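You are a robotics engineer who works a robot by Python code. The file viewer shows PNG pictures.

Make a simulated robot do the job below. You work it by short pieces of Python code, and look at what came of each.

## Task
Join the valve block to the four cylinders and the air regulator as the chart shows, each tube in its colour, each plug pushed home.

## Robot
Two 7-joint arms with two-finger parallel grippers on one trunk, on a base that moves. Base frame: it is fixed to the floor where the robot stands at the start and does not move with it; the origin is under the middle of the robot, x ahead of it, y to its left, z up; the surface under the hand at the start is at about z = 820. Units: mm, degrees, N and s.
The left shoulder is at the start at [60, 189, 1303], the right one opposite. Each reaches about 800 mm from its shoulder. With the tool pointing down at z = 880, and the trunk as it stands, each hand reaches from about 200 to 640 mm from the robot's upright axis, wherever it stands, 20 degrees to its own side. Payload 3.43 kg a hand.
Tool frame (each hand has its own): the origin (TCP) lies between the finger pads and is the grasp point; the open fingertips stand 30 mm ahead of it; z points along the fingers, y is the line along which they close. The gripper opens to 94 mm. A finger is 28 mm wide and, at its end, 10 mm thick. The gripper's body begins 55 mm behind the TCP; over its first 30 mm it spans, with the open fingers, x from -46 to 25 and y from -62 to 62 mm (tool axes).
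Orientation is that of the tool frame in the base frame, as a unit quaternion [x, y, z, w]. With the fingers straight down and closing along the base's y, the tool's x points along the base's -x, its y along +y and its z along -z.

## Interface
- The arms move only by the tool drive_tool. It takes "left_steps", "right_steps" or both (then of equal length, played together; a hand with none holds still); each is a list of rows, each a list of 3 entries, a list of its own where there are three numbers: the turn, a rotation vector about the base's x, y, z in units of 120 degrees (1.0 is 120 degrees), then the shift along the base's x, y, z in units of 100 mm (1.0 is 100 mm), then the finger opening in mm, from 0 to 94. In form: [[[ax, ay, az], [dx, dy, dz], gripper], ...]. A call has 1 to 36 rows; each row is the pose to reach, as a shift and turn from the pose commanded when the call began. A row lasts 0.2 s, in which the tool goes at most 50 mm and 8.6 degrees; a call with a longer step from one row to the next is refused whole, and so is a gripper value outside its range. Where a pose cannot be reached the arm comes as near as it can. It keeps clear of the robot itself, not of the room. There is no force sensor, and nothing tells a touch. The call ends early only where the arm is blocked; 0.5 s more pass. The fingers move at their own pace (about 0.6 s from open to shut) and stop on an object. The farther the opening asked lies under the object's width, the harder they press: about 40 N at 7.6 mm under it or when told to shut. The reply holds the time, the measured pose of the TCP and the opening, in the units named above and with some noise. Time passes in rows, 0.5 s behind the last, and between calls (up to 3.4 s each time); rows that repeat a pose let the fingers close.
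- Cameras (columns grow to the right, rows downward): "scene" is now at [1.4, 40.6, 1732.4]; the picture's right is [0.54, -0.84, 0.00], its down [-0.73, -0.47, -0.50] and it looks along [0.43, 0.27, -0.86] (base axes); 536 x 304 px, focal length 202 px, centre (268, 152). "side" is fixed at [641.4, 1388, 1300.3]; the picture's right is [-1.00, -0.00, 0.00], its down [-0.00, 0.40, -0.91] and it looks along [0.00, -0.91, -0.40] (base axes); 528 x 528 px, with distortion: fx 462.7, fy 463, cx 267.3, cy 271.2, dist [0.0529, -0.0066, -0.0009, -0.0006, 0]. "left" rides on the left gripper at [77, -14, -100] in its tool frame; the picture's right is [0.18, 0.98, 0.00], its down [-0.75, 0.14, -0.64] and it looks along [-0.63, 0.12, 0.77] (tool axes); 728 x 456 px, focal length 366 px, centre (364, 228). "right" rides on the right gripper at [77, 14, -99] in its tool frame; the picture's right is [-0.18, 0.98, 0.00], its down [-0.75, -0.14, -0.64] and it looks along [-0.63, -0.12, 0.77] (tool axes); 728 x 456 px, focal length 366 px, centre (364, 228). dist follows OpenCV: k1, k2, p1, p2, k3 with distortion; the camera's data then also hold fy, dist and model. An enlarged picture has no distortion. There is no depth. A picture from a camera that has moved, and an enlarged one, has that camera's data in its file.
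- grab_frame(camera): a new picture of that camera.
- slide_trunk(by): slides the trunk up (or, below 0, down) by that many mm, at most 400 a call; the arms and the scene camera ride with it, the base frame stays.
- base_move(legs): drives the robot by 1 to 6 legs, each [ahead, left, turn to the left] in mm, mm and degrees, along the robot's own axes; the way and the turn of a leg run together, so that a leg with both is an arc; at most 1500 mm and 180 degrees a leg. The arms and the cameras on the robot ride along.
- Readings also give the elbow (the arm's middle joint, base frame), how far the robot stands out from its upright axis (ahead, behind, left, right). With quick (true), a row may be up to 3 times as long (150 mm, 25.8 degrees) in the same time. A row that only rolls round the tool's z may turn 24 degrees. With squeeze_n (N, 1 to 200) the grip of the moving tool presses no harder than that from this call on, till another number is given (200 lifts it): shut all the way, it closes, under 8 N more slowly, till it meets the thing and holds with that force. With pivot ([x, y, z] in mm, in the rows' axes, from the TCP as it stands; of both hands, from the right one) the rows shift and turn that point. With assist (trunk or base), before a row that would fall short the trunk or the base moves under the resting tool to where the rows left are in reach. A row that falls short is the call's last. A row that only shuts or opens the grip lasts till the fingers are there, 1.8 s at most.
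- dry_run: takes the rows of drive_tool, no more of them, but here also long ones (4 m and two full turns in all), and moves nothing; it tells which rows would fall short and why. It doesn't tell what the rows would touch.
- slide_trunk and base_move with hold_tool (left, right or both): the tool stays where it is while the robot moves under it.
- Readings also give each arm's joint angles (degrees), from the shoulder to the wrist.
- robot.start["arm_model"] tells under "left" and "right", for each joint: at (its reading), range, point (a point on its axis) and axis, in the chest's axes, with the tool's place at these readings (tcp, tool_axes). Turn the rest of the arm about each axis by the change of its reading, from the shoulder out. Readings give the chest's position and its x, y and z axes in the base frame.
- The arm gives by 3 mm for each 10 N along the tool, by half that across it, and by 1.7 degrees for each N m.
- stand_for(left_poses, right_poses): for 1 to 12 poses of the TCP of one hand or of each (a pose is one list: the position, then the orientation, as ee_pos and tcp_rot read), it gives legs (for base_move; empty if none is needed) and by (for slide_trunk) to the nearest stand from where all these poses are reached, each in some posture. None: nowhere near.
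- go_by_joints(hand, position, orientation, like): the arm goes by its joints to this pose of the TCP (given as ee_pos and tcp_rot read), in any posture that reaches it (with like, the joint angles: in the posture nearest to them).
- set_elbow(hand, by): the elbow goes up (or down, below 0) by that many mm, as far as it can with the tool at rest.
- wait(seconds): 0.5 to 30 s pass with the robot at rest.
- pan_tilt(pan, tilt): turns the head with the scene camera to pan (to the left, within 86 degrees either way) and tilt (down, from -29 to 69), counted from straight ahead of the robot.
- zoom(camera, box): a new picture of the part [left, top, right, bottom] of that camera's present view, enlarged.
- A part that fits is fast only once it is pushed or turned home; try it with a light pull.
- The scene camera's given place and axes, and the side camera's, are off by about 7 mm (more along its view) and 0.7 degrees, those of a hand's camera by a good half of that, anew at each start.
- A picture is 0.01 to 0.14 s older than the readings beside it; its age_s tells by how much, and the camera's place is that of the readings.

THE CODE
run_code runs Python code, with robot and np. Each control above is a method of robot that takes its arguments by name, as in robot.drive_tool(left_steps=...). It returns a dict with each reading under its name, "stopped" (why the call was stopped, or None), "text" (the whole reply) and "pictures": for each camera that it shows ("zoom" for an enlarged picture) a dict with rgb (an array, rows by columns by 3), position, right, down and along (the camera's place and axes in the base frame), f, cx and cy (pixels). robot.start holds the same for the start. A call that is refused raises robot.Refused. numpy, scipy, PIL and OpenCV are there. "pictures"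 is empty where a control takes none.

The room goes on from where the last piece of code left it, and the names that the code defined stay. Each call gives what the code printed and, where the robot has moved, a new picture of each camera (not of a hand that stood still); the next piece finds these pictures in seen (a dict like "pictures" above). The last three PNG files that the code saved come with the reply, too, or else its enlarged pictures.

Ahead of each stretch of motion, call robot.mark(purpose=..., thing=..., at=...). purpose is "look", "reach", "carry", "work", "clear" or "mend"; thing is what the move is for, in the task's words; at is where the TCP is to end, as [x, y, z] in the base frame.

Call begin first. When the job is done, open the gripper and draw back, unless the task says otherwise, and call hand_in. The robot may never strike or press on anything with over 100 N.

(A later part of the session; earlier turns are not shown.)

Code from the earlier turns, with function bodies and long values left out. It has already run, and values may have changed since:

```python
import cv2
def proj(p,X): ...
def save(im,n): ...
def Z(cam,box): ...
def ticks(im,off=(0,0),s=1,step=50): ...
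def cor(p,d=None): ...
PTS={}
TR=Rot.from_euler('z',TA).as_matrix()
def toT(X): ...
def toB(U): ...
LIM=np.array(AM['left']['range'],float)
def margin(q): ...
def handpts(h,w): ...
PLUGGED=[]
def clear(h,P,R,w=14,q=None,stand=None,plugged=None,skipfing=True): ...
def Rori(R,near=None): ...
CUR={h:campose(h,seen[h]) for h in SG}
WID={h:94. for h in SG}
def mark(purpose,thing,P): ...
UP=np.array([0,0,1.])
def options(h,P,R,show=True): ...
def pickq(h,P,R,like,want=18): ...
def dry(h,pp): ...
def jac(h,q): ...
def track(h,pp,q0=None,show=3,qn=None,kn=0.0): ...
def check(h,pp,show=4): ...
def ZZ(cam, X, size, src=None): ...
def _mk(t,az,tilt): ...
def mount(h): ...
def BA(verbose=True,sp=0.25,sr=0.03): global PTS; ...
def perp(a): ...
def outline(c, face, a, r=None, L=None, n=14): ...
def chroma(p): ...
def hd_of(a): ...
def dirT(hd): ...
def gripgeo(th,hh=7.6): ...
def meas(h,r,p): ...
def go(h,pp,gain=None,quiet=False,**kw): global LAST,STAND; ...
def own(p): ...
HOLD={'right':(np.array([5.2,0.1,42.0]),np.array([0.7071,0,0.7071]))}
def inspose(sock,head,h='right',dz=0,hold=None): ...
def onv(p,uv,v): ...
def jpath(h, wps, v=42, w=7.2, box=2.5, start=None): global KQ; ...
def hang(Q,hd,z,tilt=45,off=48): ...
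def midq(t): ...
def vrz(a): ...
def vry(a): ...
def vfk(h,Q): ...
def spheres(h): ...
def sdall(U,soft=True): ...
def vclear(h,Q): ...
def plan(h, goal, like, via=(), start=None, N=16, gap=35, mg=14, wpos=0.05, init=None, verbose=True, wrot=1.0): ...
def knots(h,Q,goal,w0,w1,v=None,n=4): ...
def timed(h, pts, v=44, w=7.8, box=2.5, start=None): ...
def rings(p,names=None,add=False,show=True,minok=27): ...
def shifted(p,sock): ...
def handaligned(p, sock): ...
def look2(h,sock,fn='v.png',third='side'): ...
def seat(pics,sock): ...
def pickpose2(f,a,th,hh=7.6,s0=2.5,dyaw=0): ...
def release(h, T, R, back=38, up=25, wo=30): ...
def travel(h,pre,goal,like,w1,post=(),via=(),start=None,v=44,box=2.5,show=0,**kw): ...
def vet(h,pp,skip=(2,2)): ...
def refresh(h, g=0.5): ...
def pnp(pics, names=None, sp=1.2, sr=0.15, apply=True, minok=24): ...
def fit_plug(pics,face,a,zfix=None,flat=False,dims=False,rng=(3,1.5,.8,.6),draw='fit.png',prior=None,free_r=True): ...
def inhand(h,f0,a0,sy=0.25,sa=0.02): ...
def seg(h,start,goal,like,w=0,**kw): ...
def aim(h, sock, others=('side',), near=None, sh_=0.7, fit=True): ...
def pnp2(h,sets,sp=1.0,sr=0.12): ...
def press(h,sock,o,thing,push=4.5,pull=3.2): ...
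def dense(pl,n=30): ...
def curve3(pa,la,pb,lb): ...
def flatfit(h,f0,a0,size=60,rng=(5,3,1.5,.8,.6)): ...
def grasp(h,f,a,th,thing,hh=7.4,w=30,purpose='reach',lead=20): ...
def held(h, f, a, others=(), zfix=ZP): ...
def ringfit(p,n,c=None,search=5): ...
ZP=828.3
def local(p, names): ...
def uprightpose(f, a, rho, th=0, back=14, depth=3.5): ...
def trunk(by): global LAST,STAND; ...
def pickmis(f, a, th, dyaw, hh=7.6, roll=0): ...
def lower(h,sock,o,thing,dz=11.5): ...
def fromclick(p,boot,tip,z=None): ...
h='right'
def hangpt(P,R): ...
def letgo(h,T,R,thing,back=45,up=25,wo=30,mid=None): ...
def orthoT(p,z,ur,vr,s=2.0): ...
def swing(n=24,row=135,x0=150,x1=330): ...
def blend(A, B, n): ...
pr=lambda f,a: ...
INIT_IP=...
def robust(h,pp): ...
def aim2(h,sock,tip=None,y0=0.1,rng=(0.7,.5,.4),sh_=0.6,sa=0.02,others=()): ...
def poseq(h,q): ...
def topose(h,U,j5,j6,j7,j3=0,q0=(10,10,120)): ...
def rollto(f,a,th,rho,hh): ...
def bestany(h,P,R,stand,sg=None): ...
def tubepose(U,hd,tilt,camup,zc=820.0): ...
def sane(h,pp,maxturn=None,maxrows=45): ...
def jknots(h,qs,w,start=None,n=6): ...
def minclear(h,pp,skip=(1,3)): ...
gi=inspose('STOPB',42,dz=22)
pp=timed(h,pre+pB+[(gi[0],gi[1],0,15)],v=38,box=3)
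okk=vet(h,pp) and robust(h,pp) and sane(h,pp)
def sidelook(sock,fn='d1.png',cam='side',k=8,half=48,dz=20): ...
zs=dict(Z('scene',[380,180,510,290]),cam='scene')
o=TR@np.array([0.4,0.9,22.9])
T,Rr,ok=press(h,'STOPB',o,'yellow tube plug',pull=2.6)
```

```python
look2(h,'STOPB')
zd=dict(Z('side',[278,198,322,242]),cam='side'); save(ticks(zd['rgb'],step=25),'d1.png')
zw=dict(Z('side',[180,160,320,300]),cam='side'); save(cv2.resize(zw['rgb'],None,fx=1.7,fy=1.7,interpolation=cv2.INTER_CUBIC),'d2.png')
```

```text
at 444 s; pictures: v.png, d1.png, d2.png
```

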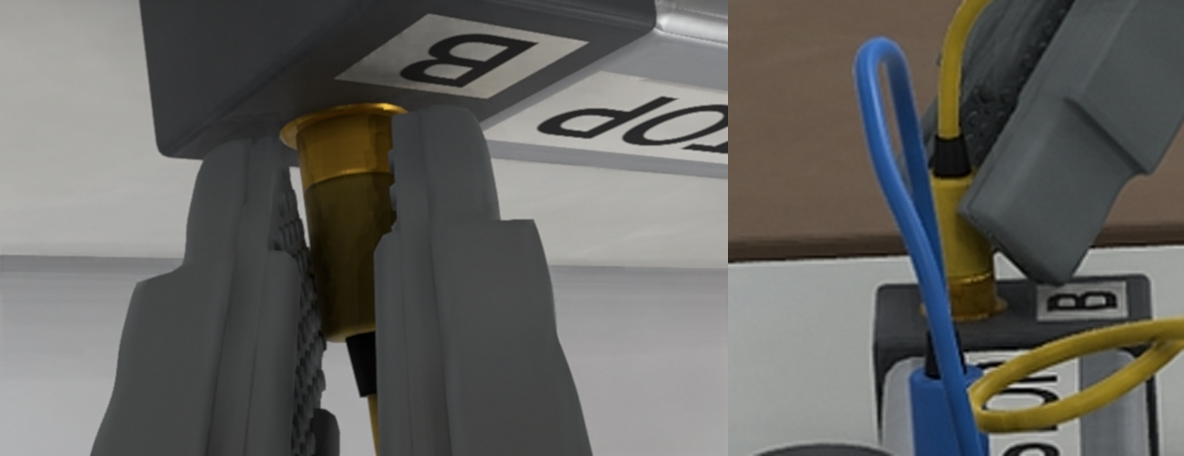

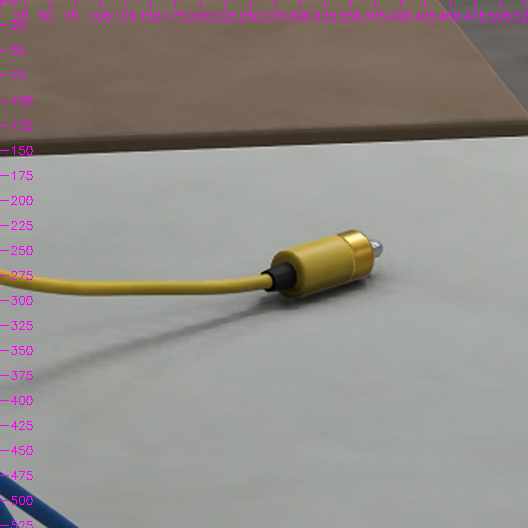

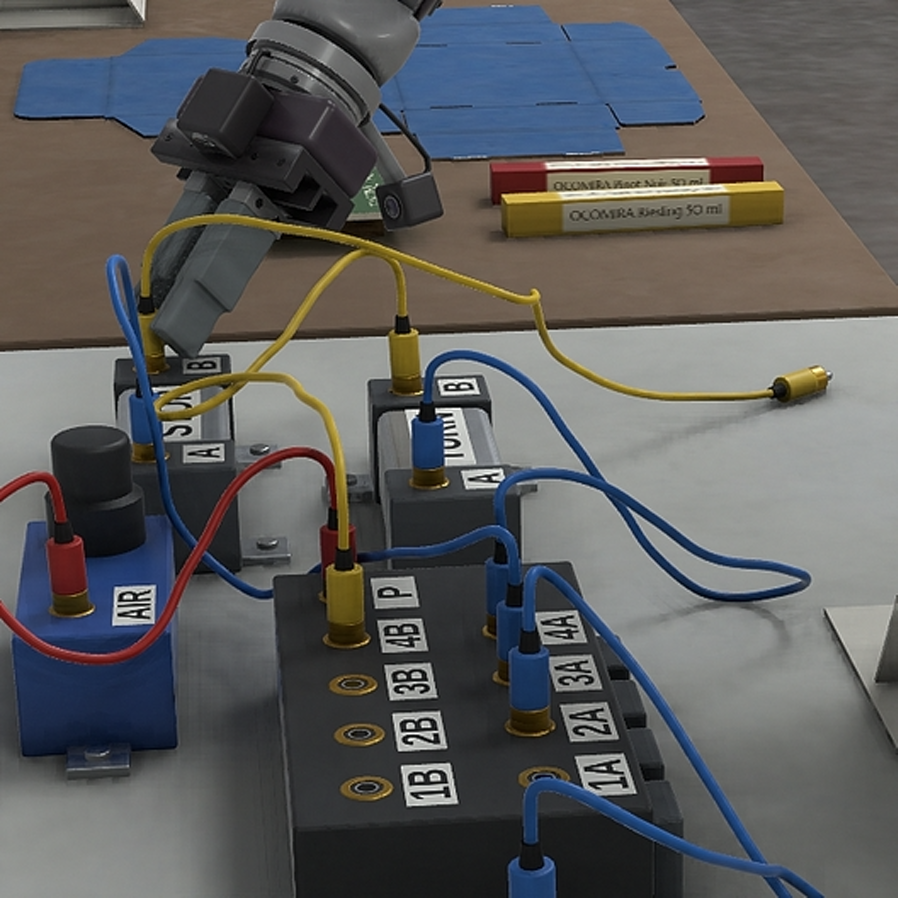

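```python
import inspect
pr_=robot.grab_frame(camera='right')['pictures']['right']; save(pr_['rgb'],'a.png')
save(Z('side',[130,130,400,400])['rgb'],'b.png')
save(robot.grab_frame(camera='scene')['pictures']['scene']['rgb'],'c.png')
```

```text
at 444 s; pictures: a.png, b.png, c.png
```

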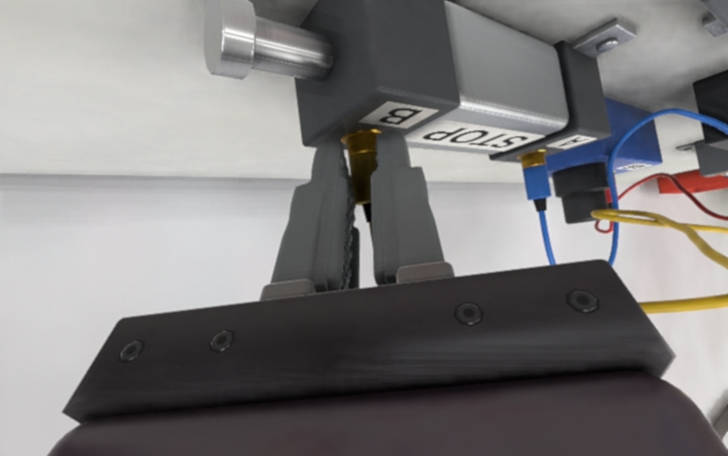

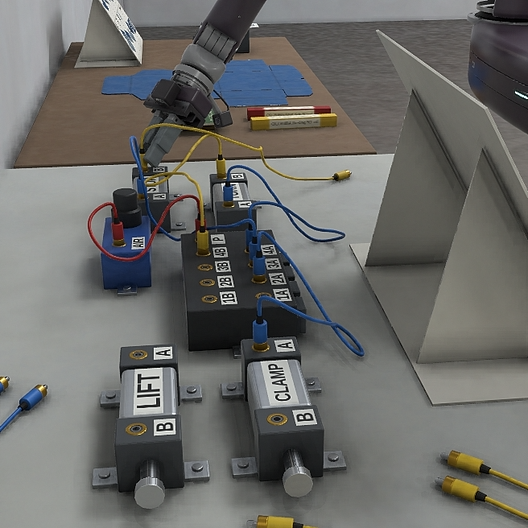

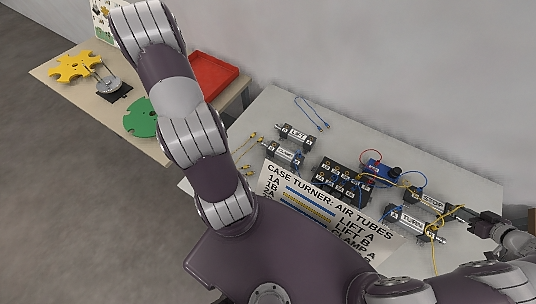

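```python
save(ZZ('side',toB((400,200,900)),260)['rgb'],'a.png')
save(ZZ('scene',toB((380,200,880)),420)['rgb'],'b.png')
zd=Z('side',[278,198,322,242]); zd=dict(zd); zd['cam']='side'; save(ticks(zd['rgb']),'c.png')
print(T@TR,toT(T),Rori(Rr),toT(CUR[h][0]),WID,HOLD)
```

```text
[ 815.4 -101.4  905.1] [479.8 187.1 905.1] [  34.3   30.8 -137.9] [479.8 187.1 907.7] {'left': 94.0, 'right': 0} {'right': (array([ 7.5,  0. , 41.3]), array([0.7, 0. , 0.7]))}
at 444 s; pictures: a.png, b.png, c.png
```

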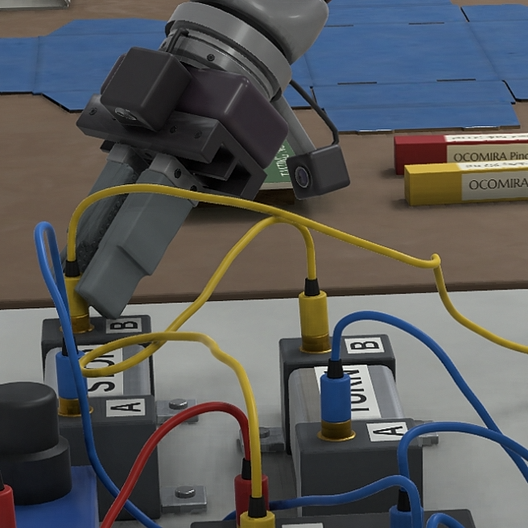

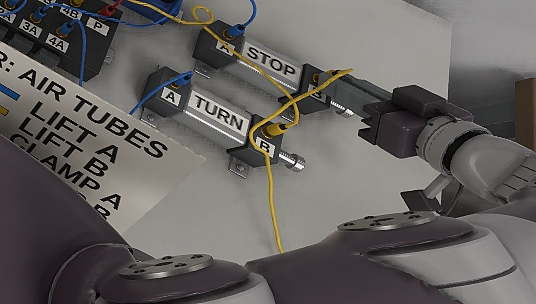

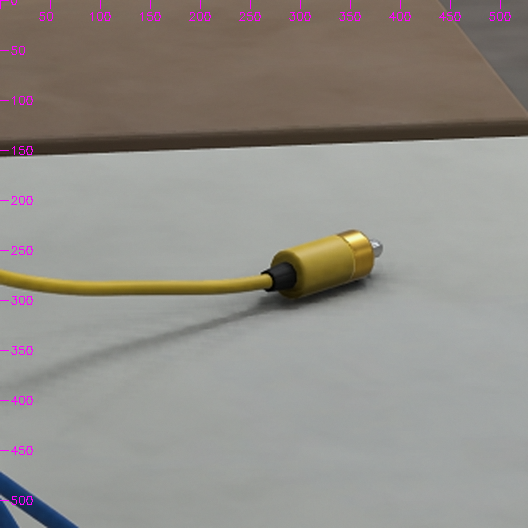

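```python
PLUGGED.append('STOPB')
r=letgo(h,T,Rr,'yellow tube plug in STOP B',back=45,up=14,wo=28)
zd=dict(Z('side',[278,198,322,242])); zd['cam']='side'
f0,a0=fromclick(zd,(266,280),(383,246))
f,a,b,qq=fit_plug([zd],f0,a0,zfix=ZP,flat=True,rng=(3,1.5,.8,.6)); print(toT(f),hd_of(a),b,qq)
save(ZZ('side',toB((400,200,900)),300)['rgb'],'a.png')
```

```text
DRY: every row is in reach
t 446.6 at [455.1 165.2 949.1] err [-1.9 -0.8 -3.6] [0.08, 0.01, 0.0] grip 28.4 q [  50.   80.   -7.   67. -122.  -59.   48.] chest z 1235.7 []
click length 46.0 [184.8 150.7 828.3] -145.6
[154.7 129.6 828.3] -140.78974967419734 [np.float64(-0.19)] (40, 0.43)
at 447 s; pictures: scene, right, side, fit.png, a.png
```

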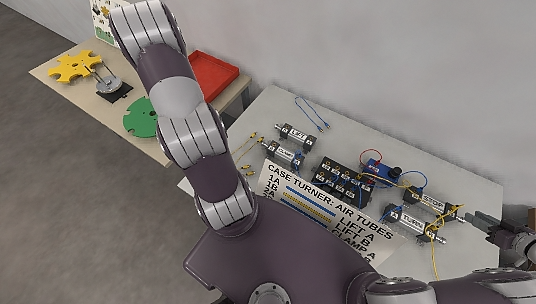

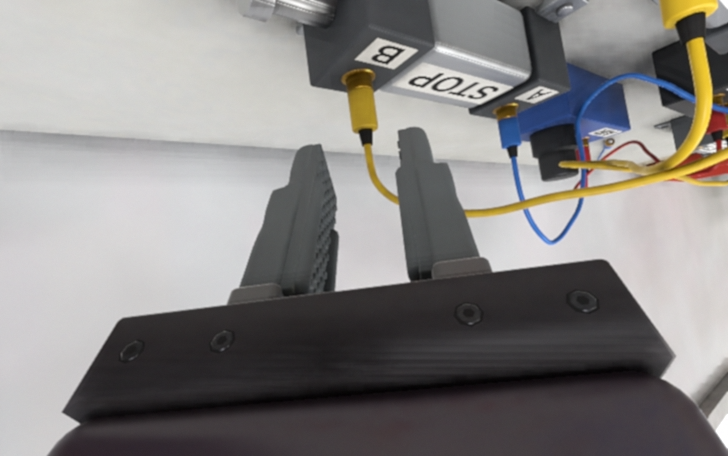

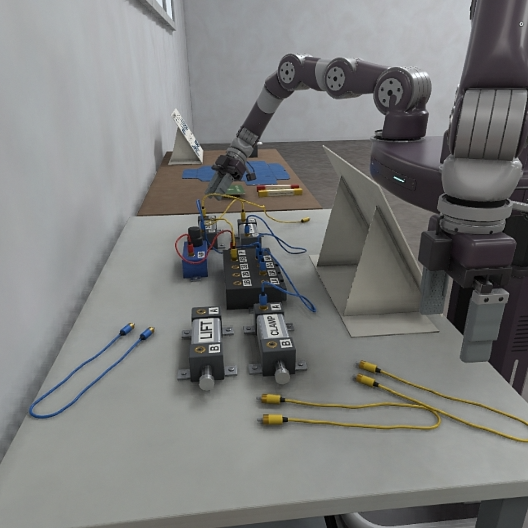

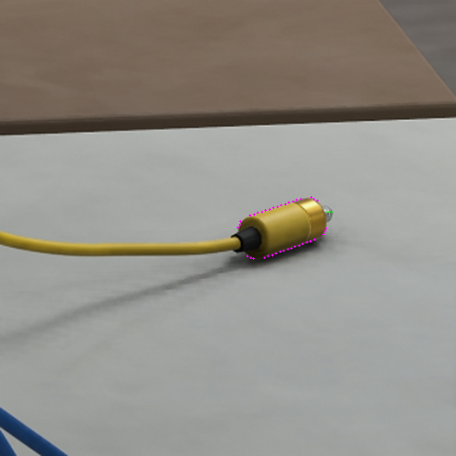

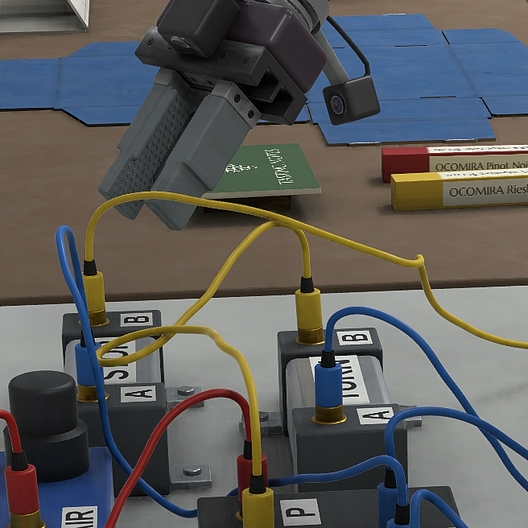

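```python
fY,aY=f,a
Pp,Rp,hold=pickpose2(fY,aY,44,7.9); print(toT(Pp),Rori(Rp)); options(h,Pp,Rp)
for hd in (-100,-86,-70,-55):
    Pi,Ri=inspose('3B',hd,h,dz=0,hold=hold); print(hd,toT(Pi),clear(h,Pi,Ri,26)); options(h,Pi,Ri)
print(INIT_IP)
za=ZZ('side',toB((330,190,900)),420); zb=ZZ('scene',toB((330,190,880)),480)
save(ticks(za['rgb']),'a.png'); save(ticks(zb['rgb']),'b.png')
```

```text
[180.8 150.9 852.1] [ -34.1  -27.8 -140.8]
   (1, -1, -1) [ 38.  72.  12.  94. -75.  44.  -3.] psi 178 m 11 (41, 'table')
   (-1, 1, 1) [ 38.  44.  76.  40. 120. -51. 155.] psi 160 m 17 (41, 'table')
-100 [425.6 621.2 904.5] {'fing': (4, 'block'), 'body': (40, 'p2A'), 'cam': (46, 'lift'), 'wrist': (83, 'block')}
   (-1, 1, -1) [-34.  87.   4.  44. 149. -83. -31.] psi 134 m 15 (4, 'block')
-86 [419.8 621.5 904.5] {'fing': (4, 'block'), 'body': (29, 'p2A'), 'cam': (30, 'pCLAMPA'), 'wrist': (82, 'pCLAMPA')}
   (-1, 1, -1) [-37.  78.   8.  58. 141. -71. -31.] psi 144 m 23 (4, 'block')
-70 [413.3 620.2 904.5] {'fing': (4, 'block'), 'body': (18, 'p2A'), 'cam': (25, 'pCLAMPA'), 'wrist': (73, 'p2A')}
   (-1, 1, -1) [-40.  70.  13.  71. 128. -59. -29.] psi 154 m 36 (4, 'block')
-55 [407.8 617.3 904.5] {'fing': (4, 'block'), 'body': (14, 'p2A'), 'cam': (40, 'pCLAMPA'), 'wrist': (65, 'p2A')}
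   (1, -1, 1) [-41.  68.  10.  87. -69.  50. 159.] psi 164 m 5 (4, 'block')
   (-1, 1, -1) [-41.  57.  33.  70. 114. -51. -26.] psi 160 m 50 (4, 'block')
[[-34, 45, -1, 115, 113, -38, -26], [-8, 28, 12, 124, 72, -7, -37], [15, 25, 21, 111, 26, 17, -42], [23, 27, 31, 98, -22, 26, -40], [26, 30, 42, 85, -62, 28, -34]]
at 447 s; pictures: a.png, b.png
```

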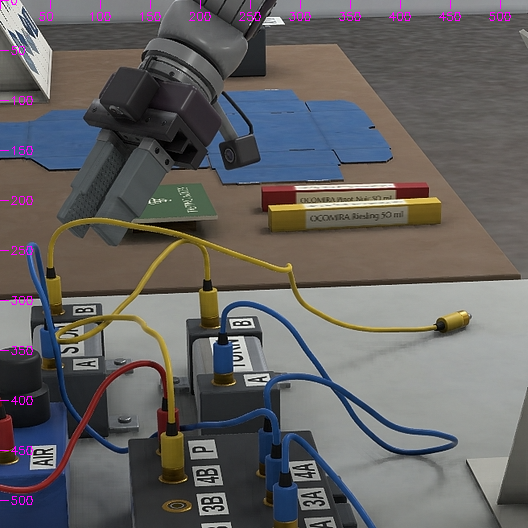

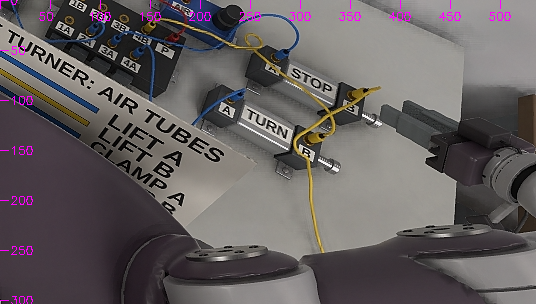

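```python
la=[(52,255),(60,232),(90,221),(130,226),(180,238),(230,253),(288,267),(295,290),(315,315),(350,327),(400,329),(430,327)]
lb=[(360,92),(375,88),(381,88),(360,96),(335,112),(310,128),(297,139),(296,147),(306,160),(311,180),(312,205),(317,230),(323,252)]
curve3(za,la,zb,lb)
```

```text
(52, 255) [([496.0, 209.0, 918.0], np.float64(0.05), np.float64(0.3)), ([497.0, 200.0, 916.0], np.float64(0.13), np.float64(2.1))]
(60, 232) [([488.0, 214.0, 937.0], np.float64(0.07), np.float64(1.6)), ([489.0, 208.0, 936.0], np.float64(0.12), np.float64(0.0))]
(90, 221) [([465.0, 237.0, 951.0], np.float64(0.04), np.float64(0.1)), ([466.0, 227.0, 949.0], np.float64(0.15), np.float64(2.0))]
(130, 226) [([436.0, 252.0, 951.0], np.float64(0.21), np.float64(1.4))]
(180, 238) [([400.0, 271.0, 945.0], np.float64(0.32), np.float64(1.0))]
(230, 253) [([365.0, 291.0, 938.0], np.float64(0.42), np.float64(2.6))]
(288, 267) [([322.0, 298.0, 928.0], np.float64(0.55), np.float64(0.4))]
(295, 290) [([313.0, 256.0, 897.0], np.float64(0.66), np.float64(0.1))]
(315, 315) [([295.0, 234.0, 869.0], np.float64(0.75), np.float64(0.2))]
(350, 327) [([264.0, 211.0, 851.0], np.float64(0.86), np.float64(1.0))]
(400, 329) [([225.0, 191.0, 844.0], np.float64(0.99), np.float64(11.3))]
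(430, 327) [([211.0, 204.0, 855.0], np.float64(0.99), np.float64(31.3))]
at 447 s; pictures: none, as the robot has not moved
```

```python
Pp,Rp,hold=pickpose2(fY,aY,44,7.9)
goal=(Pp+34*UP,Rp)
pp=travel(h,[],goal,[38,72,12,94,-75,44,-3],26,via=[toB((390,130,960)),toB((260,130,935))],wpos=0.1)
ok=vet(h,pp) and robust(h,pp) and sane(h,pp); check(h,pp,2)
tubeY=np.array([toB(x) for x in [(497,203,905),(488,214,937),(465,237,951),(436,252,951),(400,271,945),(365,291,938),(322,298,928),(313,256,897),(295,234,869),(264,211,851),(225,185,840),(190,155,829)]])
def tubedist(h,pp,tube):
    D=np.concatenate([np.linspace(a,b,6) for a,b in zip(tube[:-1],tube[1:])]); out=[]
    for P,R,w in pp:
        hp=handpts(h,max(w,14)); out.append(min((round(float(np.linalg.norm((P+x@R.T)[:,None]-D,axis=-1).min())),n) for n,x in hp.items()))
    return out
print(tubedist(h,pp,tubeY),ok)
```

```text
plan cost 170 end q [ 39.  69.   5. 104. -75.  45.  -3.] margin 10.0 clear 35.0
rows 15 end q [ 38.  77. -10. 112. -76.  44.  -2.] margin 11.0 clear 39.0 row 12 sphere 0
DRY: every row is in reach
[([-76.0, 44.0, -2.0], 0.86, 9), ([-74.0, 45.0, -5.0], 0.76, 21), ([-70.0, 46.0, -11.0], 0.61, 41)]
turn 97 direct 90 rows 15 OK
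0 [450. 162. 949.] [  34.   29. -138.] [  50.   78.   -7.   70. -122.  -57.   47.] ('fing', (38, 'pSTOPB'))
2 [413. 142. 953.] [  32.   17. -140.] [  52.   68.   -3.   83. -120.  -42.   39.] ('fing', (71, 'turnrod'))
4 [365. 131. 952.] [  25.    3. -141.] [  52.   58.    1.   96. -115.  -23.   29.] ('fing', (74, 'turnrod'))
6 [315. 130. 943.] [  14.   -8. -142.] [  50.   53.    5.  104. -112.   -6.   25.] ('fing', (74, 'turnrod'))
8 [271. 130. 931.] [   1.  -17. -142.] [ 47.  63. -13. 119. -99.  11.  13.] ('fing', (104, 'turnrod'))
10 [231. 136. 913.] [ -13.  -23. -142.] [ 43.  67. -12. 118. -88.  25.   6.] ('body', (109, 'turn'))
12 [195. 146. 893.] [ -28.  -26. -141.] [ 40.  73. -10. 114. -79.  39.  -0.] ('body', (88, 'table'))
14 [181. 151. 886.] [ -34.  -28. -141.] [ 38.  77. -10. 112. -76.  44.  -2.] ('body', (75, 'table'))
rows 15 min margin 11 worst (38, 0, ('fing', (38, 'pSTOPB')))
[(31, 'fing'), (48, 'fing'), (73, 'fing'), (95, 'fing'), (114, 'fing'), (105, 'fing'), (94, 'fing'), (85, 'fing'), (74, 'fing'), (62, 'fing'), (48, 'fing'), (37, 'fing'), (33, 'fing'), (34, 'fing'), (34, 'fing')] True
at 447 s; pictures: scene, side
```

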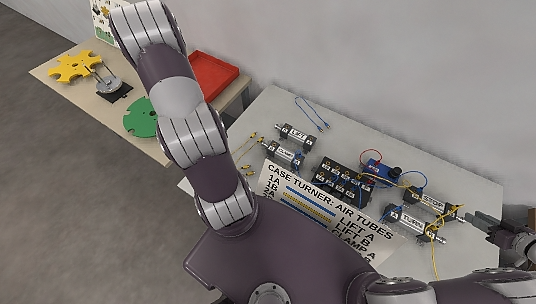

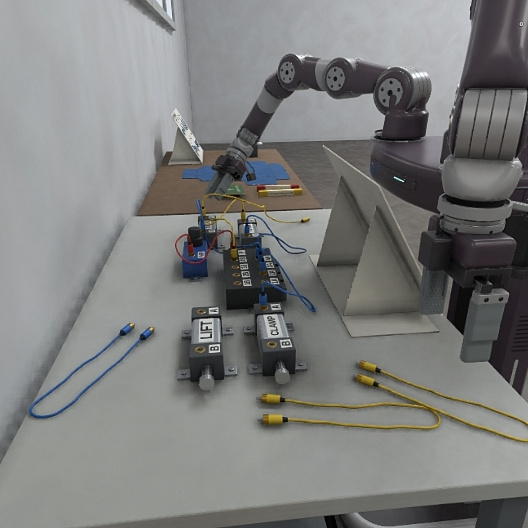

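```python
mark('reach','free plug of the yellow tube from STOP B',goal[0]); r=go(h,pp)
```

```text
t 450.1 at [180.8 151.8 886.8] err [-0.1  1.7  1.4] [-0.17, -0.02, 0.16] grip 26.7 q [ 38.  73.  -2. 108. -76.  44.  -2.] chest z 1235.7 []
at 450 s; pictures: scene, right, side
```

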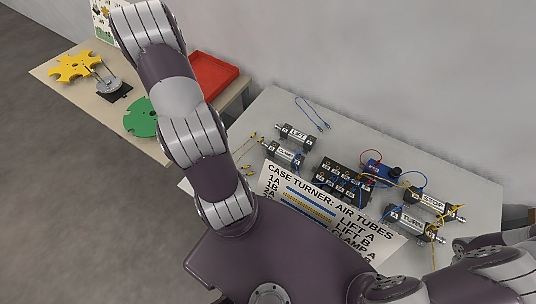

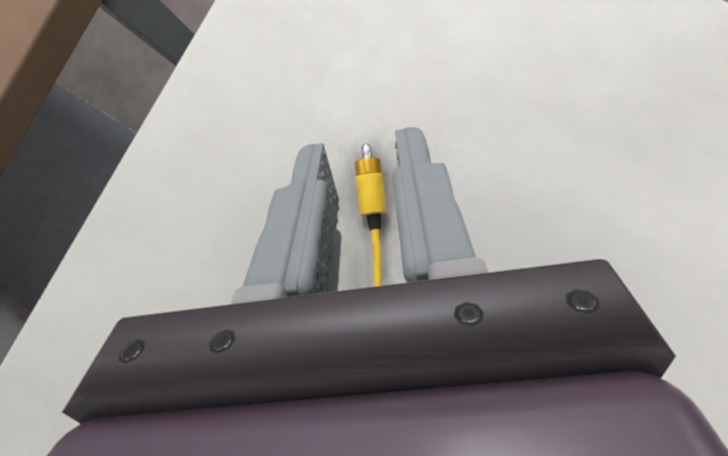

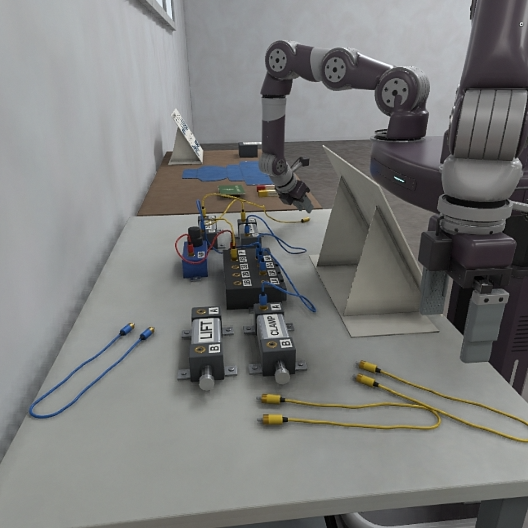

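```python
p=refresh(h); p=dict(p); p['cam']=h
f0,a0=fromclick(own(p),(376,229),(366,143))
f,a=flatfit(h,f0,a0); fY,aY=f,a
```

```text
settled [-0.2  0.4  0.4]
click length 44.9 [184.  151.6 828.3] -141.7
plug [156.4 129.3 828.3] -142.2 [np.float64(-0.22)] (40, 0.63)
at 450 s; pictures: fit.png
```

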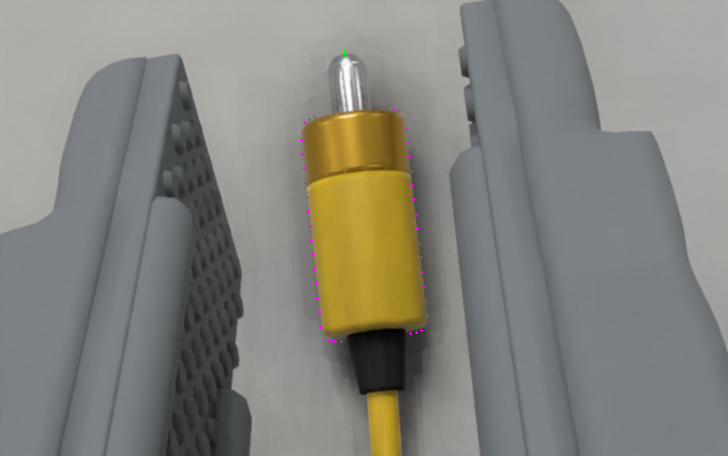

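```python
r=grasp(h,fY,aY,44,'free plug of the yellow tube from STOP B',hh=7.9,w=26)
held(h,fY,aY)
```

```text
{'fing': (124, 'turnrod'), 'body': (41, 'table'), 'cam': (155, 'table'), 'wrist': (76, 'pTURNB')}
DRY: every row is in reach
t 451.7 at [182.5 149.8 851.5] err [-1.3 -0.6 -1.4] [0.15, 0.19, -0.03] grip 12.8 q [ 38.  79.  -2. 101. -74.  45.  -3.] chest z 1235.7 []
C0 z 819.8
in tool [7.55, 0.2, 40.66] [0.719, 0.001, 0.695] planned [7.79, 0.0, 40.55] [np.float64(-0.17)] (23, 0.68)
at 452 s; pictures: scene, right, side, fit.png
```

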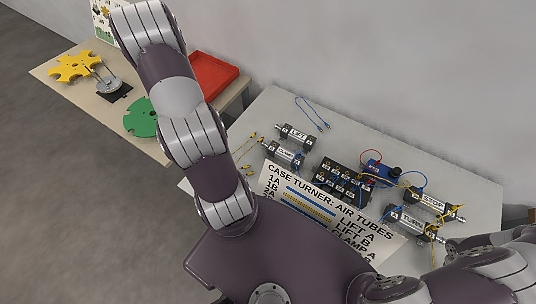

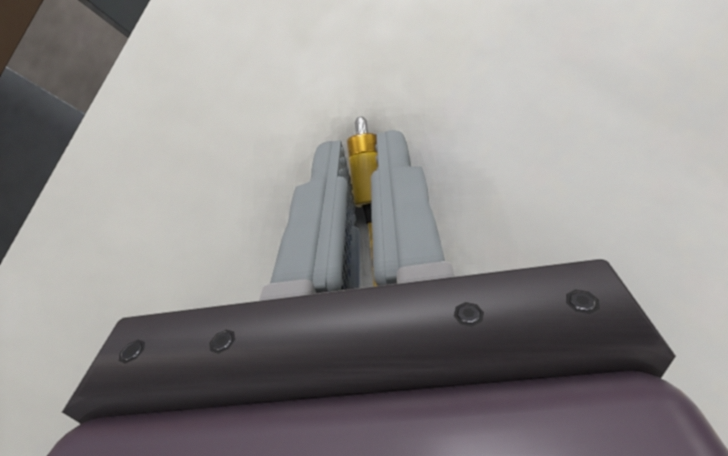

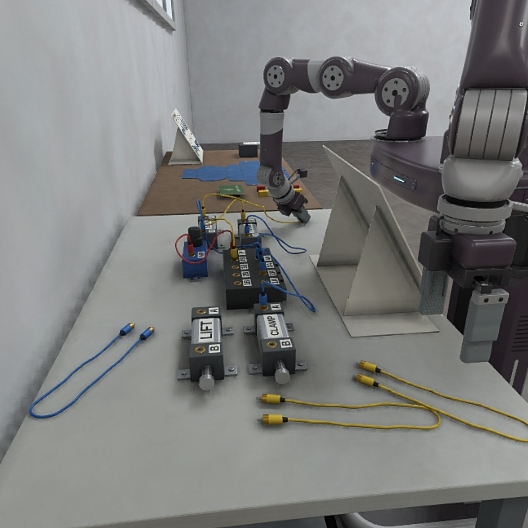

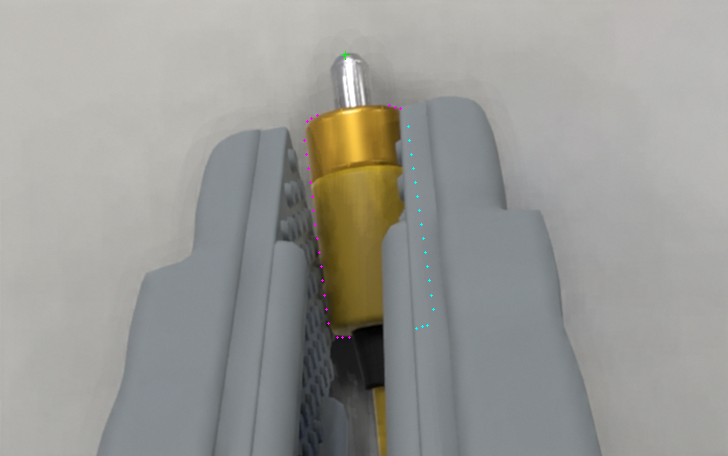

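```python
Pi,Ri=inspose('3B',-84,h,dz=22); gpre=(Pi+25*UP,Ri)
P,R=CUR[h]; pre=[(P+25*UP,R,0)]
top,qt=topose(h,(390,370,1025),60,10,-35,j3=10)
init=[[30,50,10,112,-50,35,-15],[15,30,12,120,5,22,-28],list(qt),[-28,42,8,105,112,-35,-30]]
pp=travel(h,pre,gpre,[-37,75,8,62,140,-69,-31],0,post=[(Pi,Ri,0,20)],via=[toB((270,210,975)),toB((385,340,1025)),toB((420,520,1015))],init=init,wpos=0.08,box=3,N=20)
ok=vet(h,pp) and robust(h,pp) and sane(h,pp); check(h,pp,2)
S0=PTS['STOPB']+36*UP
for i,(P_,R_,w_) in enumerate(pp):
    a_=R_@HOLD[h][1]; f_=P_+R_@HOLD[h][0]; b_=f_-36*a_
    if i%2==0 or i==len(pp)-1: print(i,'tip',toT(f_+10*a_).round(),'boot',toT(b_).round(),'dist',np.linalg.norm(b_-S0).round(),'a',(a_@TR).round(2).tolist())
print(ok)
```

```text
[ 390.  370. 1025.] [ 16.   4. 138.] [ 18.  32.  10. 119.  60.  10. -35.]
plan cost 481 end q [-38.  78. -11.  78. 139. -69. -31.] margin 13.0 clear 33.0
rows 25 end q [-38.  85. -16.  77. 139. -69. -30.] margin 9.0 clear 22.0 row 20 sphere 0
DRY: every row is in reach
[([139.0, -69.0, -30.0], 0.7, 15), ([140.0, -70.0, -32.0], 0.51, 36), ([-40.0, 55.0, 148.0], 0.5, 45)]
0 [183. 150. 859.] [ -35.  -27. -142.] [ 39.  78.  -2. 102. -74.  44.  -3.] ('body', (47, 'table'))
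2 [199. 160. 894.] [ -33.  -22. -149.] [ 38.  71.  -4. 106. -64.  42.  -7.] ('body', (88, 'table'))
4 [230. 182. 930.] [ -27.  -13. -161.] [ 38.  64.  -7. 110. -46.  37. -13.] ('body', (96, 'pTURNB'))
6 [263. 209. 960.] [ -18.   -5. -173.] [ 37.  57.  -9. 113. -28.  33. -19.] ('fing', (95, 'turn'))
8 [297. 243. 984.] [ -8.   1. 176.] [ 35.  52. -10. 117.  -9.  28. -24.] ('fing', (75, 'pTURNB'))
10 [ 334.  285. 1002.] [  2.   4. 165.] [ 32.  48. -10. 122.  13.  22. -28.] ('fing', (66, 'pTURNB'))
12 [ 373.  336. 1014.] [ 11.   3. 152.] [ 23.  44.  -9. 126.  37.  12. -31.] ('fing', (76, 'pTURNA'))
14 [ 402.  395. 1015.] [ 17.  -6. 140.] [  8.  44. -10. 130.  65.  -4. -33.] ('fing', (70, 'pTURNA'))
16 [ 419.  457. 1013.] [ 18. -18. 129.] [ -9.  48. -11. 127.  91. -21. -34.] ('fing', (78, 'pP'))
18 [ 434.  527. 1012.] [ 18. -31. 117.] [-25.  56. -13. 115. 114. -39. -33.] ('fing', (68, 'pP'))
20 [435. 598. 989.] [ 12. -41. 104.] [-35.  70. -16.  95. 131. -58. -32.] ('fing', (52, 'p4B'))
22 [421. 622. 942.] [  6. -45.  97.] [-38.  82. -16.  80. 139. -68. -31.] ('fing', (35, 'p4B'))
24 [419. 622. 926.] [  5. -46.  96.] [-38.  85. -16.  77. 139. -69. -30.] ('fing', (26, 'block'))
rows 25 min margin 9 worst (26, 24, ('fing', (26, 'block')))
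0 tip [148. 124. 834.] boot [185. 152. 835.] dist 325.0 a [-0.79, -0.61, -0.0]
2 tip [164. 138. 866.] boot [203. 162. 870.] dist 300.0 a [-0.85, -0.52, -0.08]
4 tip [197. 168. 896.] boot [238. 184. 907.] dist 260.0 a [-0.91, -0.34, -0.25]
6 tip [234. 203. 920.] boot [275. 210. 940.] dist 225.0 a [-0.89, -0.14, -0.43]
8 tip [275. 245. 939.] boot [313. 242. 966.] dist 198.0 a [-0.81, 0.06, -0.58]
10 tip [321. 293. 954.] boot [352. 282. 987.] dist 184.0 a [-0.67, 0.24, -0.7]
12 tip [369. 346. 965.] boot [ 392.  329. 1001.] dist 189.0 a [-0.49, 0.37, -0.79]
14 tip [405. 400. 966.] boot [ 419.  382. 1005.] dist 219.0 a [-0.32, 0.38, -0.87]
16 tip [426. 453. 964.] boot [ 434.  439. 1007.] dist 265.0 a [-0.19, 0.29, -0.94]
18 tip [443. 514. 965.] boot [ 445.  506. 1010.] dist 324.0 a [-0.06, 0.17, -0.98]
20 tip [442. 578. 944.] boot [441. 575. 990.] dist 385.0 a [0.02, 0.07, -1.0]
22 tip [424. 598. 898.] boot [424. 598. 944.] dist 403.0 a [0.0, 0.01, -1.0]
24 tip [421. 598. 883.] boot [421. 598. 929.] dist 403.0 a [0.0, 0.0, -1.0]
False
at 452 s; pictures: scene, side
```

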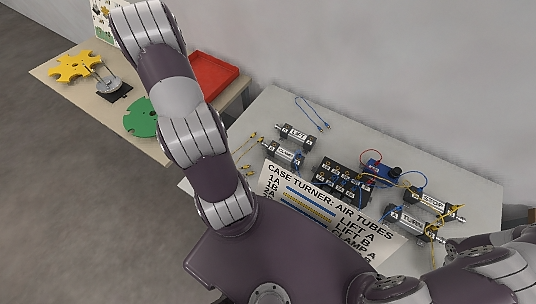

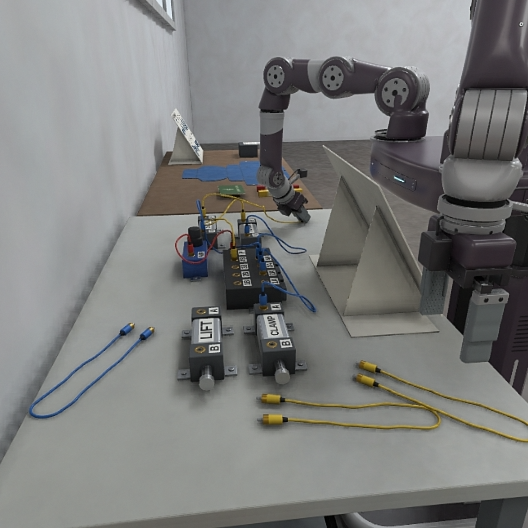

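```python
for U in [(330,290,1130),(380,350,1130),(380,350,1170),(400,380,1150),(420,400,1120)]:
    for j5,j6,j7 in [(45,20,-30),(60,12,-35)]:
        (Pt,Rt),qt=topose(h,U,j5,j6,j7,j3=5); a_=Rt@HOLD[h][1]; b_=Pt+Rt@HOLD[h][0]-36*a_; print('    a',(a_@TR).round(2).tolist(),'dist',np.linalg.norm(b_-S0).round(),'margin',margin(qt).round(),'clear',vclear(h,qt[None]).min().round())
print(LIM)
```

```text
[ 330.  290. 1130.] [ 23.   1. 133.] [ 36.  14.   5. 129.  45.  20. -30.]
    a [-0.19, 0.54, -0.82] dist 271.0 margin 18.0 clear 113.0
[ 330.  290. 1130.] [ 25.  -4. 124.] [ 34.  12.   5. 133.  60.  12. -35.]
    a [-0.05, 0.54, -0.84] dist 272.0 margin 14.0 clear 104.0
[ 380.  350. 1130.] [ 23.   5. 145.] [ 25.  17.   5. 124.  45.  20. -30.]
    a [-0.27, 0.48, -0.83] dist 272.0 margin 23.0 clear 113.0
[ 380.  350. 1130.] [ 27.   0. 136.] [ 23.  15.   5. 129.  60.  12. -35.]
    a [-0.14, 0.51, -0.85] dist 272.0 margin 18.0 clear 109.0
[ 380.  350. 1170.] [ 28.   3. 146.] [ 25.  10.   5. 126.  45.  20. -30.]
    a [-0.2, 0.45, -0.87] dist 306.0 margin 21.0 clear 131.0
[ 380.  350. 1170.] [ 32.  -1. 136.] [ 23.   8.   5. 130.  60.  12. -35.]
    a [-0.07, 0.48, -0.88] dist 306.0 margin 17.0 clear 126.0
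[ 400.  380. 1150.] [ 26.   6. 151.] [ 19.  15.   5. 123.  45.  20. -30.]
    a [-0.27, 0.44, -0.86] dist 300.0 margin 24.0 clear 127.0
[ 400.  380. 1150.] [ 30.   2. 141.] [ 17.  13.   5. 127.  60.  12. -35.]
    a [-0.14, 0.48, -0.87] dist 299.0 margin 20.0 clear 125.0
[ 420.  400. 1120.] [ 23.   9. 154.] [ 16.  22.   5. 119.  45.  20. -30.]
    a [-0.34, 0.43, -0.84] dist 285.0 margin 28.0 clear 126.0
[ 420.  400. 1120.] [ 27.   4. 144.] [ 14.  20.   5. 123.  60.  12. -35.]
    a [-0.21, 0.48, -0.85] dist 284.0 margin 24.0 clear 125.0
[[-129.  129.]
 [ -18.  155.]
 [ -26.   95.]
 [   2.  147.]
 [-164.  164.]
 [-115.   55.]
 [-172.  172.]]
at 452 s; pictures: none, as the robot has not moved
```

```python
P,R=CUR[h]; pre=[(P+25*UP,R,0)]
q0=track(h,pre,show=0)[-1]
ks=[topose(h,(235,185,1030),-40,38,-14,j3=2)[1],topose(h,(330,280,1160),15,32,-26,j3=5)[1],topose(h,(400,410,1160),72,10,-34,j3=5)[1],topose(h,(425,540,1080),116,-32,-34,j3=5,q0=(-20,30,110))[1]]
Pi,Ri=inspose('3B',-84,h,dz=22); gpre=(Pi+28*UP,Ri)
qe=pickq(h,gpre[0],gpre[1],[-37,72,5,66,140,-68,-31]); print(qe.round())
K=jknots(h,[q0]+ks+[qe],0,start=pre[-1]); print(toT(K[-1][0]),toT(gpre[0]))
K[-1]=(gpre[0],gpre[1],0)
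pp=timed(h,pre+K+[(Pi,Ri,0,20)],v=42,box=3)
ok=vet(h,pp) and robust(h,pp) and sane(h,pp); check(h,pp,3)
for i,(P_,R_,w_) in enumerate(pp):
    a_=R_@HOLD[h][1]; f_=P_+R_@HOLD[h][0]; b_=f_-36*a_
    if i%2==0 or i==len(pp)-1: print(i,'tip',toT(f_+10*a_).round(),'boot',toT(b_).round(),'dist',np.linalg.norm(b_-S0).round(),'a',(a_@TR).round(2).tolist())
print(ok)
```

```text
[ 235.  185. 1030.] [ -20.  -14. -169.] [ 38.  40.   2. 115. -40.  38. -14.]
[ 330.  280. 1160.] [ 14.  -0. 160.] [ 34.  12.   5. 120.  15.  32. -26.]
[ 400.  410. 1160.] [ 32.   3. 132.] [ 13.  10.   5. 130.  72.  10. -34.]
[ 425.  540. 1080.] [ 23. -21. 115.] [-24.  32.   5. 114. 116. -32. -34.]
[-38.  69.   7.  67. 140. -70. -32.]
[418.8 621.7 954.4] [418.8 621.7 954.4]
rows 29 end q [-38.  86. -17.  78. 139. -69. -30.] margin 1.0 clear 22.0 row 26 sphere 4
DRY: every row is in reach
[([139.0, -69.0, -30.0], 0.91, 16), ([140.0, -70.0, -32.0], 0.73, 32), ([141.0, -75.0, -36.0], 0.59, 55)]
turn 175 direct 140 rows 29 OK
0 [183. 150. 859.] [ -35.  -27. -142.] [ 39.  78.  -2. 102. -74.  44.  -3.] ('body', (47, 'table'))
3 [207. 158. 949.] [ -30.  -21. -154.] [ 38.  61.  -6. 113. -61.  41.  -7.] ('body', (126, 'pTURNB'))
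6 [ 241.  190. 1040.] [ -18.  -13. -171.] [ 38.  44. -10. 122. -37.  37. -14.] ('fing', (165, 'pTURNB'))
9 [ 283.  229. 1111.] [ -2.  -7. 174.] [ 37.  31. -15. 127. -12.  34. -21.] ('body', (169, 'chart'))
12 [ 329.  280. 1156.] [ 14.  -0. 160.] [ 34.  24. -17. 131.  14.  31. -26.] ('cam', (159, 'chart'))
15 [ 377.  362. 1161.] [ 27.   5. 144.] [ 24.  21. -16. 138.  49.  20. -31.] ('cam', (132, 'chart'))
18 [ 421.  456. 1144.] [ 32.  -4. 125.] [ -1.  30. -25. 143.  86.  -4. -30.] ('cam', (148, 'chart'))
21 [ 425.  540. 1079.] [ 23. -22. 114.] [-24.  44. -17. 125. 115. -32. -32.] ('fing', (133, 'p4B'))
24 [420. 602. 995.] [ 10. -40. 102.] [-36.  69. -17.  97. 134. -59. -31.] ('fing', (60, 'p4B'))
27 [419. 622. 930.] [  5. -46.  96.] [-38.  85. -17.  78. 139. -69. -31.] ('fing', (29, 'p2A'))
28 [419. 622. 926.] [  5. -46.  96.] [-38.  86. -17.  78. 139. -69. -30.] ('fing', (26, 'block'))
rows 29 min margin 1 worst (26, 28, ('fing', (26, 'block')))
0 tip [148. 123. 835.] boot [185. 151. 835.] dist 325.0 a [-0.79, -0.61, -0.0]
2 tip [161. 129. 885.] boot [199. 154. 888.] dist 303.0 a [-0.83, -0.55, -0.06]
4 tip [185. 149. 951.] boot [226. 167. 961.] dist 279.0 a [-0.89, -0.4, -0.22]
6 tip [ 212.  178. 1001.] boot [ 253.  189. 1019.] dist 269.0 a [-0.89, -0.24, -0.4]
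8 tip [ 247.  209. 1044.] boot [ 284.  213. 1071.] dist 269.0 a [-0.81, -0.08, -0.58]
10 tip [ 286.  243. 1083.] boot [ 317.  240. 1117.] dist 280.0 a [-0.67, 0.07, -0.74]
12 tip [ 327.  285. 1107.] boot [ 349.  274. 1145.] dist 290.0 a [-0.5, 0.24, -0.83]
14 tip [ 368.  343. 1113.] boot [ 382.  323. 1153.] dist 297.0 a [-0.31, 0.42, -0.85]
16 tip [ 407.  407. 1114.] boot [ 412.  382. 1152.] dist 315.0 a [-0.11, 0.55, -0.83]
18 tip [ 440.  465. 1099.] boot [ 438.  440. 1138.] dist 336.0 a [0.04, 0.54, -0.84]
20 tip [ 445.  517. 1055.] boot [ 443.  498. 1097.] dist 355.0 a [0.05, 0.42, -0.91]
22 tip [ 433.  550. 1007.] boot [ 432.  538. 1052.] dist 371.0 a [0.03, 0.25, -0.97]
24 tip [426. 582. 949.] boot [425. 578. 995.] dist 392.0 a [0.01, 0.09, -1.0]
26 tip [422. 597. 897.] boot [422. 597. 943.] dist 403.0 a [0.0, 0.0, -1.0]
28 tip [421. 598. 883.] boot [421. 598. 929.] dist 403.0 a [0.0, 0.0, -1.0]
True
at 452 s; pictures: scene, side
```

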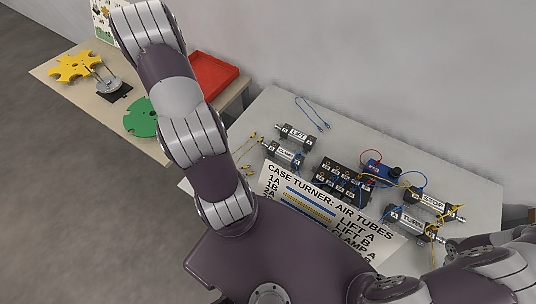

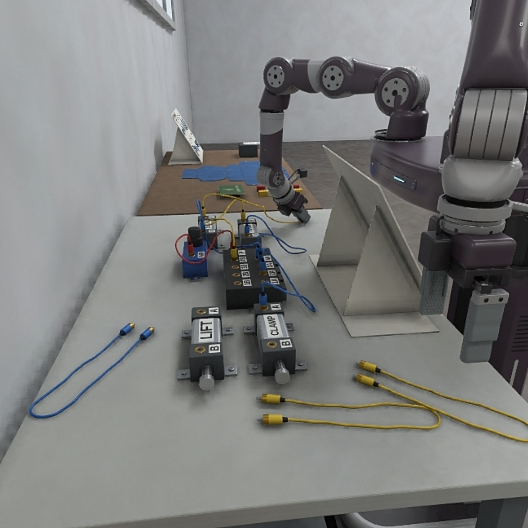

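```python
k=int(np.argmin([abs(toT(x[0])[1]-560) for x in K])); print(k,len(K),toT(K[k][0]))
ppA=timed(h,pre+K[:k+1],v=42,box=3); Krest=K[k+1:]
if vet(h,ppA) and robust(h,ppA) and sane(h,ppA):
    mark('carry','yellow tube plug from STOP B to 3B',Pi); r=go(h,ppA)
    save(ZZ('side',toB((440,400,980)),380)['rgb'],'a.png'); save(ZZ('scene',toB((440,400,920)),420)['rgb'],'b.png')
```

```text
28 35 [ 420.9  558.3 1055.3]
rows 25 end q [-29.  51. -16. 118. 123. -42. -33.] margin 0.0 clear 56.0 row 2 sphere 0
DRY: every row is in reach
[([123.0, -42.0, -33.0], 0.89, 15), ([124.0, -42.0, -34.0], 0.71, 39), ([-49.0, 48.0, 135.0], 0.24, 57)]
at 452 s; pictures: scene, side
```

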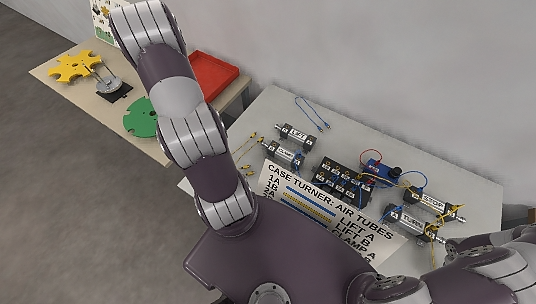

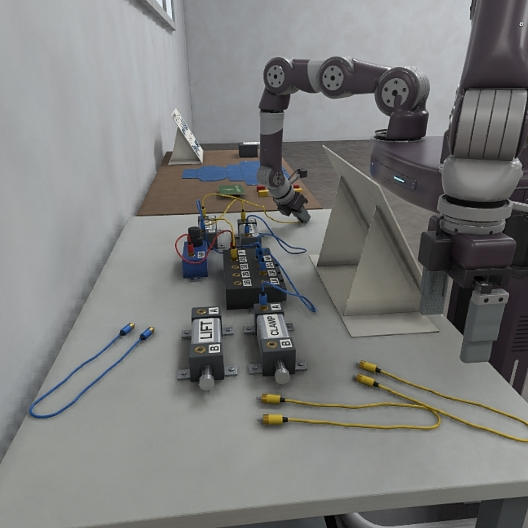

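```python
if 'every row' in dry(h,ppA)['text'] and sane(h,ppA):
    mark('carry','yellow tube plug from STOP B to 3B',Pi); r=go(h,ppA)
    save(ZZ('side',toB((440,400,980)),380)['rgb'],'a.png'); save(ZZ('scene',toB((440,400,920)),420)['rgb'],'b.png')
```

```text
DRY: every row is in reach
turn 153 direct 127 rows 25 OK
t 457.2 at [ 421.1  558.1 1056.2] err [ 0.4 -0.4  1.6] [0.22, -0.03, -0.09] grip 12.8 q [-28.  47.  -9. 114. 123. -41. -33.] chest z 1235.7 []
at 457 s; pictures: scene, right, side, a.png, b.png
```

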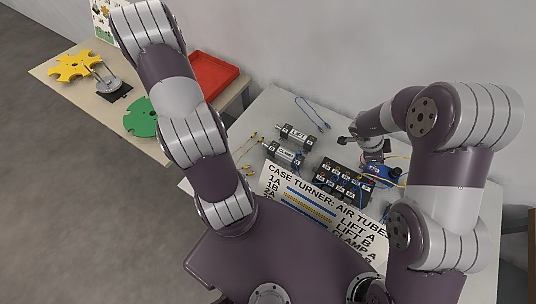

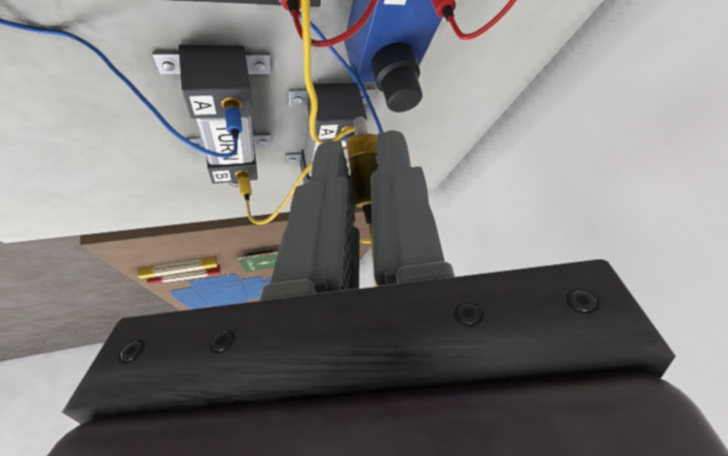

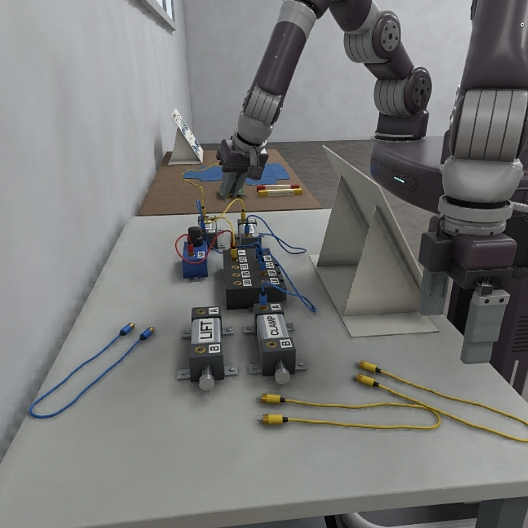

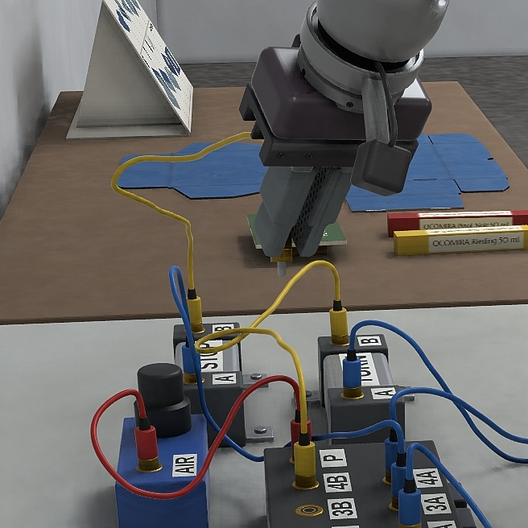

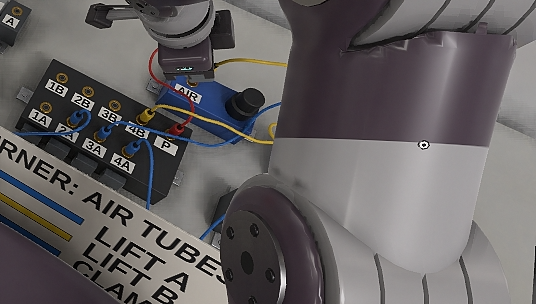

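```python
pp=timed(h,Krest+[(Pi,Ri,0,20)],v=38,box=2.5)
if vet(h,pp) and sane(h,pp):
    r=go(h,pp)
```

```text
rows 8 end q [-37.  83. -11.  75. 139. -68. -30.] margin 15.0 clear 21.0 row 5 sphere 4
DRY: every row is in reach
turn 22 direct 22 rows 8 OK
t 459.9 at [418.7 622.6 926. ] err [-0.1  1.7 -0.8] [-0.28, 0.05, 0.04] grip 12.8 q [-38.  82. -10.  74. 139. -69. -30.] chest z 1235.7 []
at 460 s; pictures: scene, right, side
```

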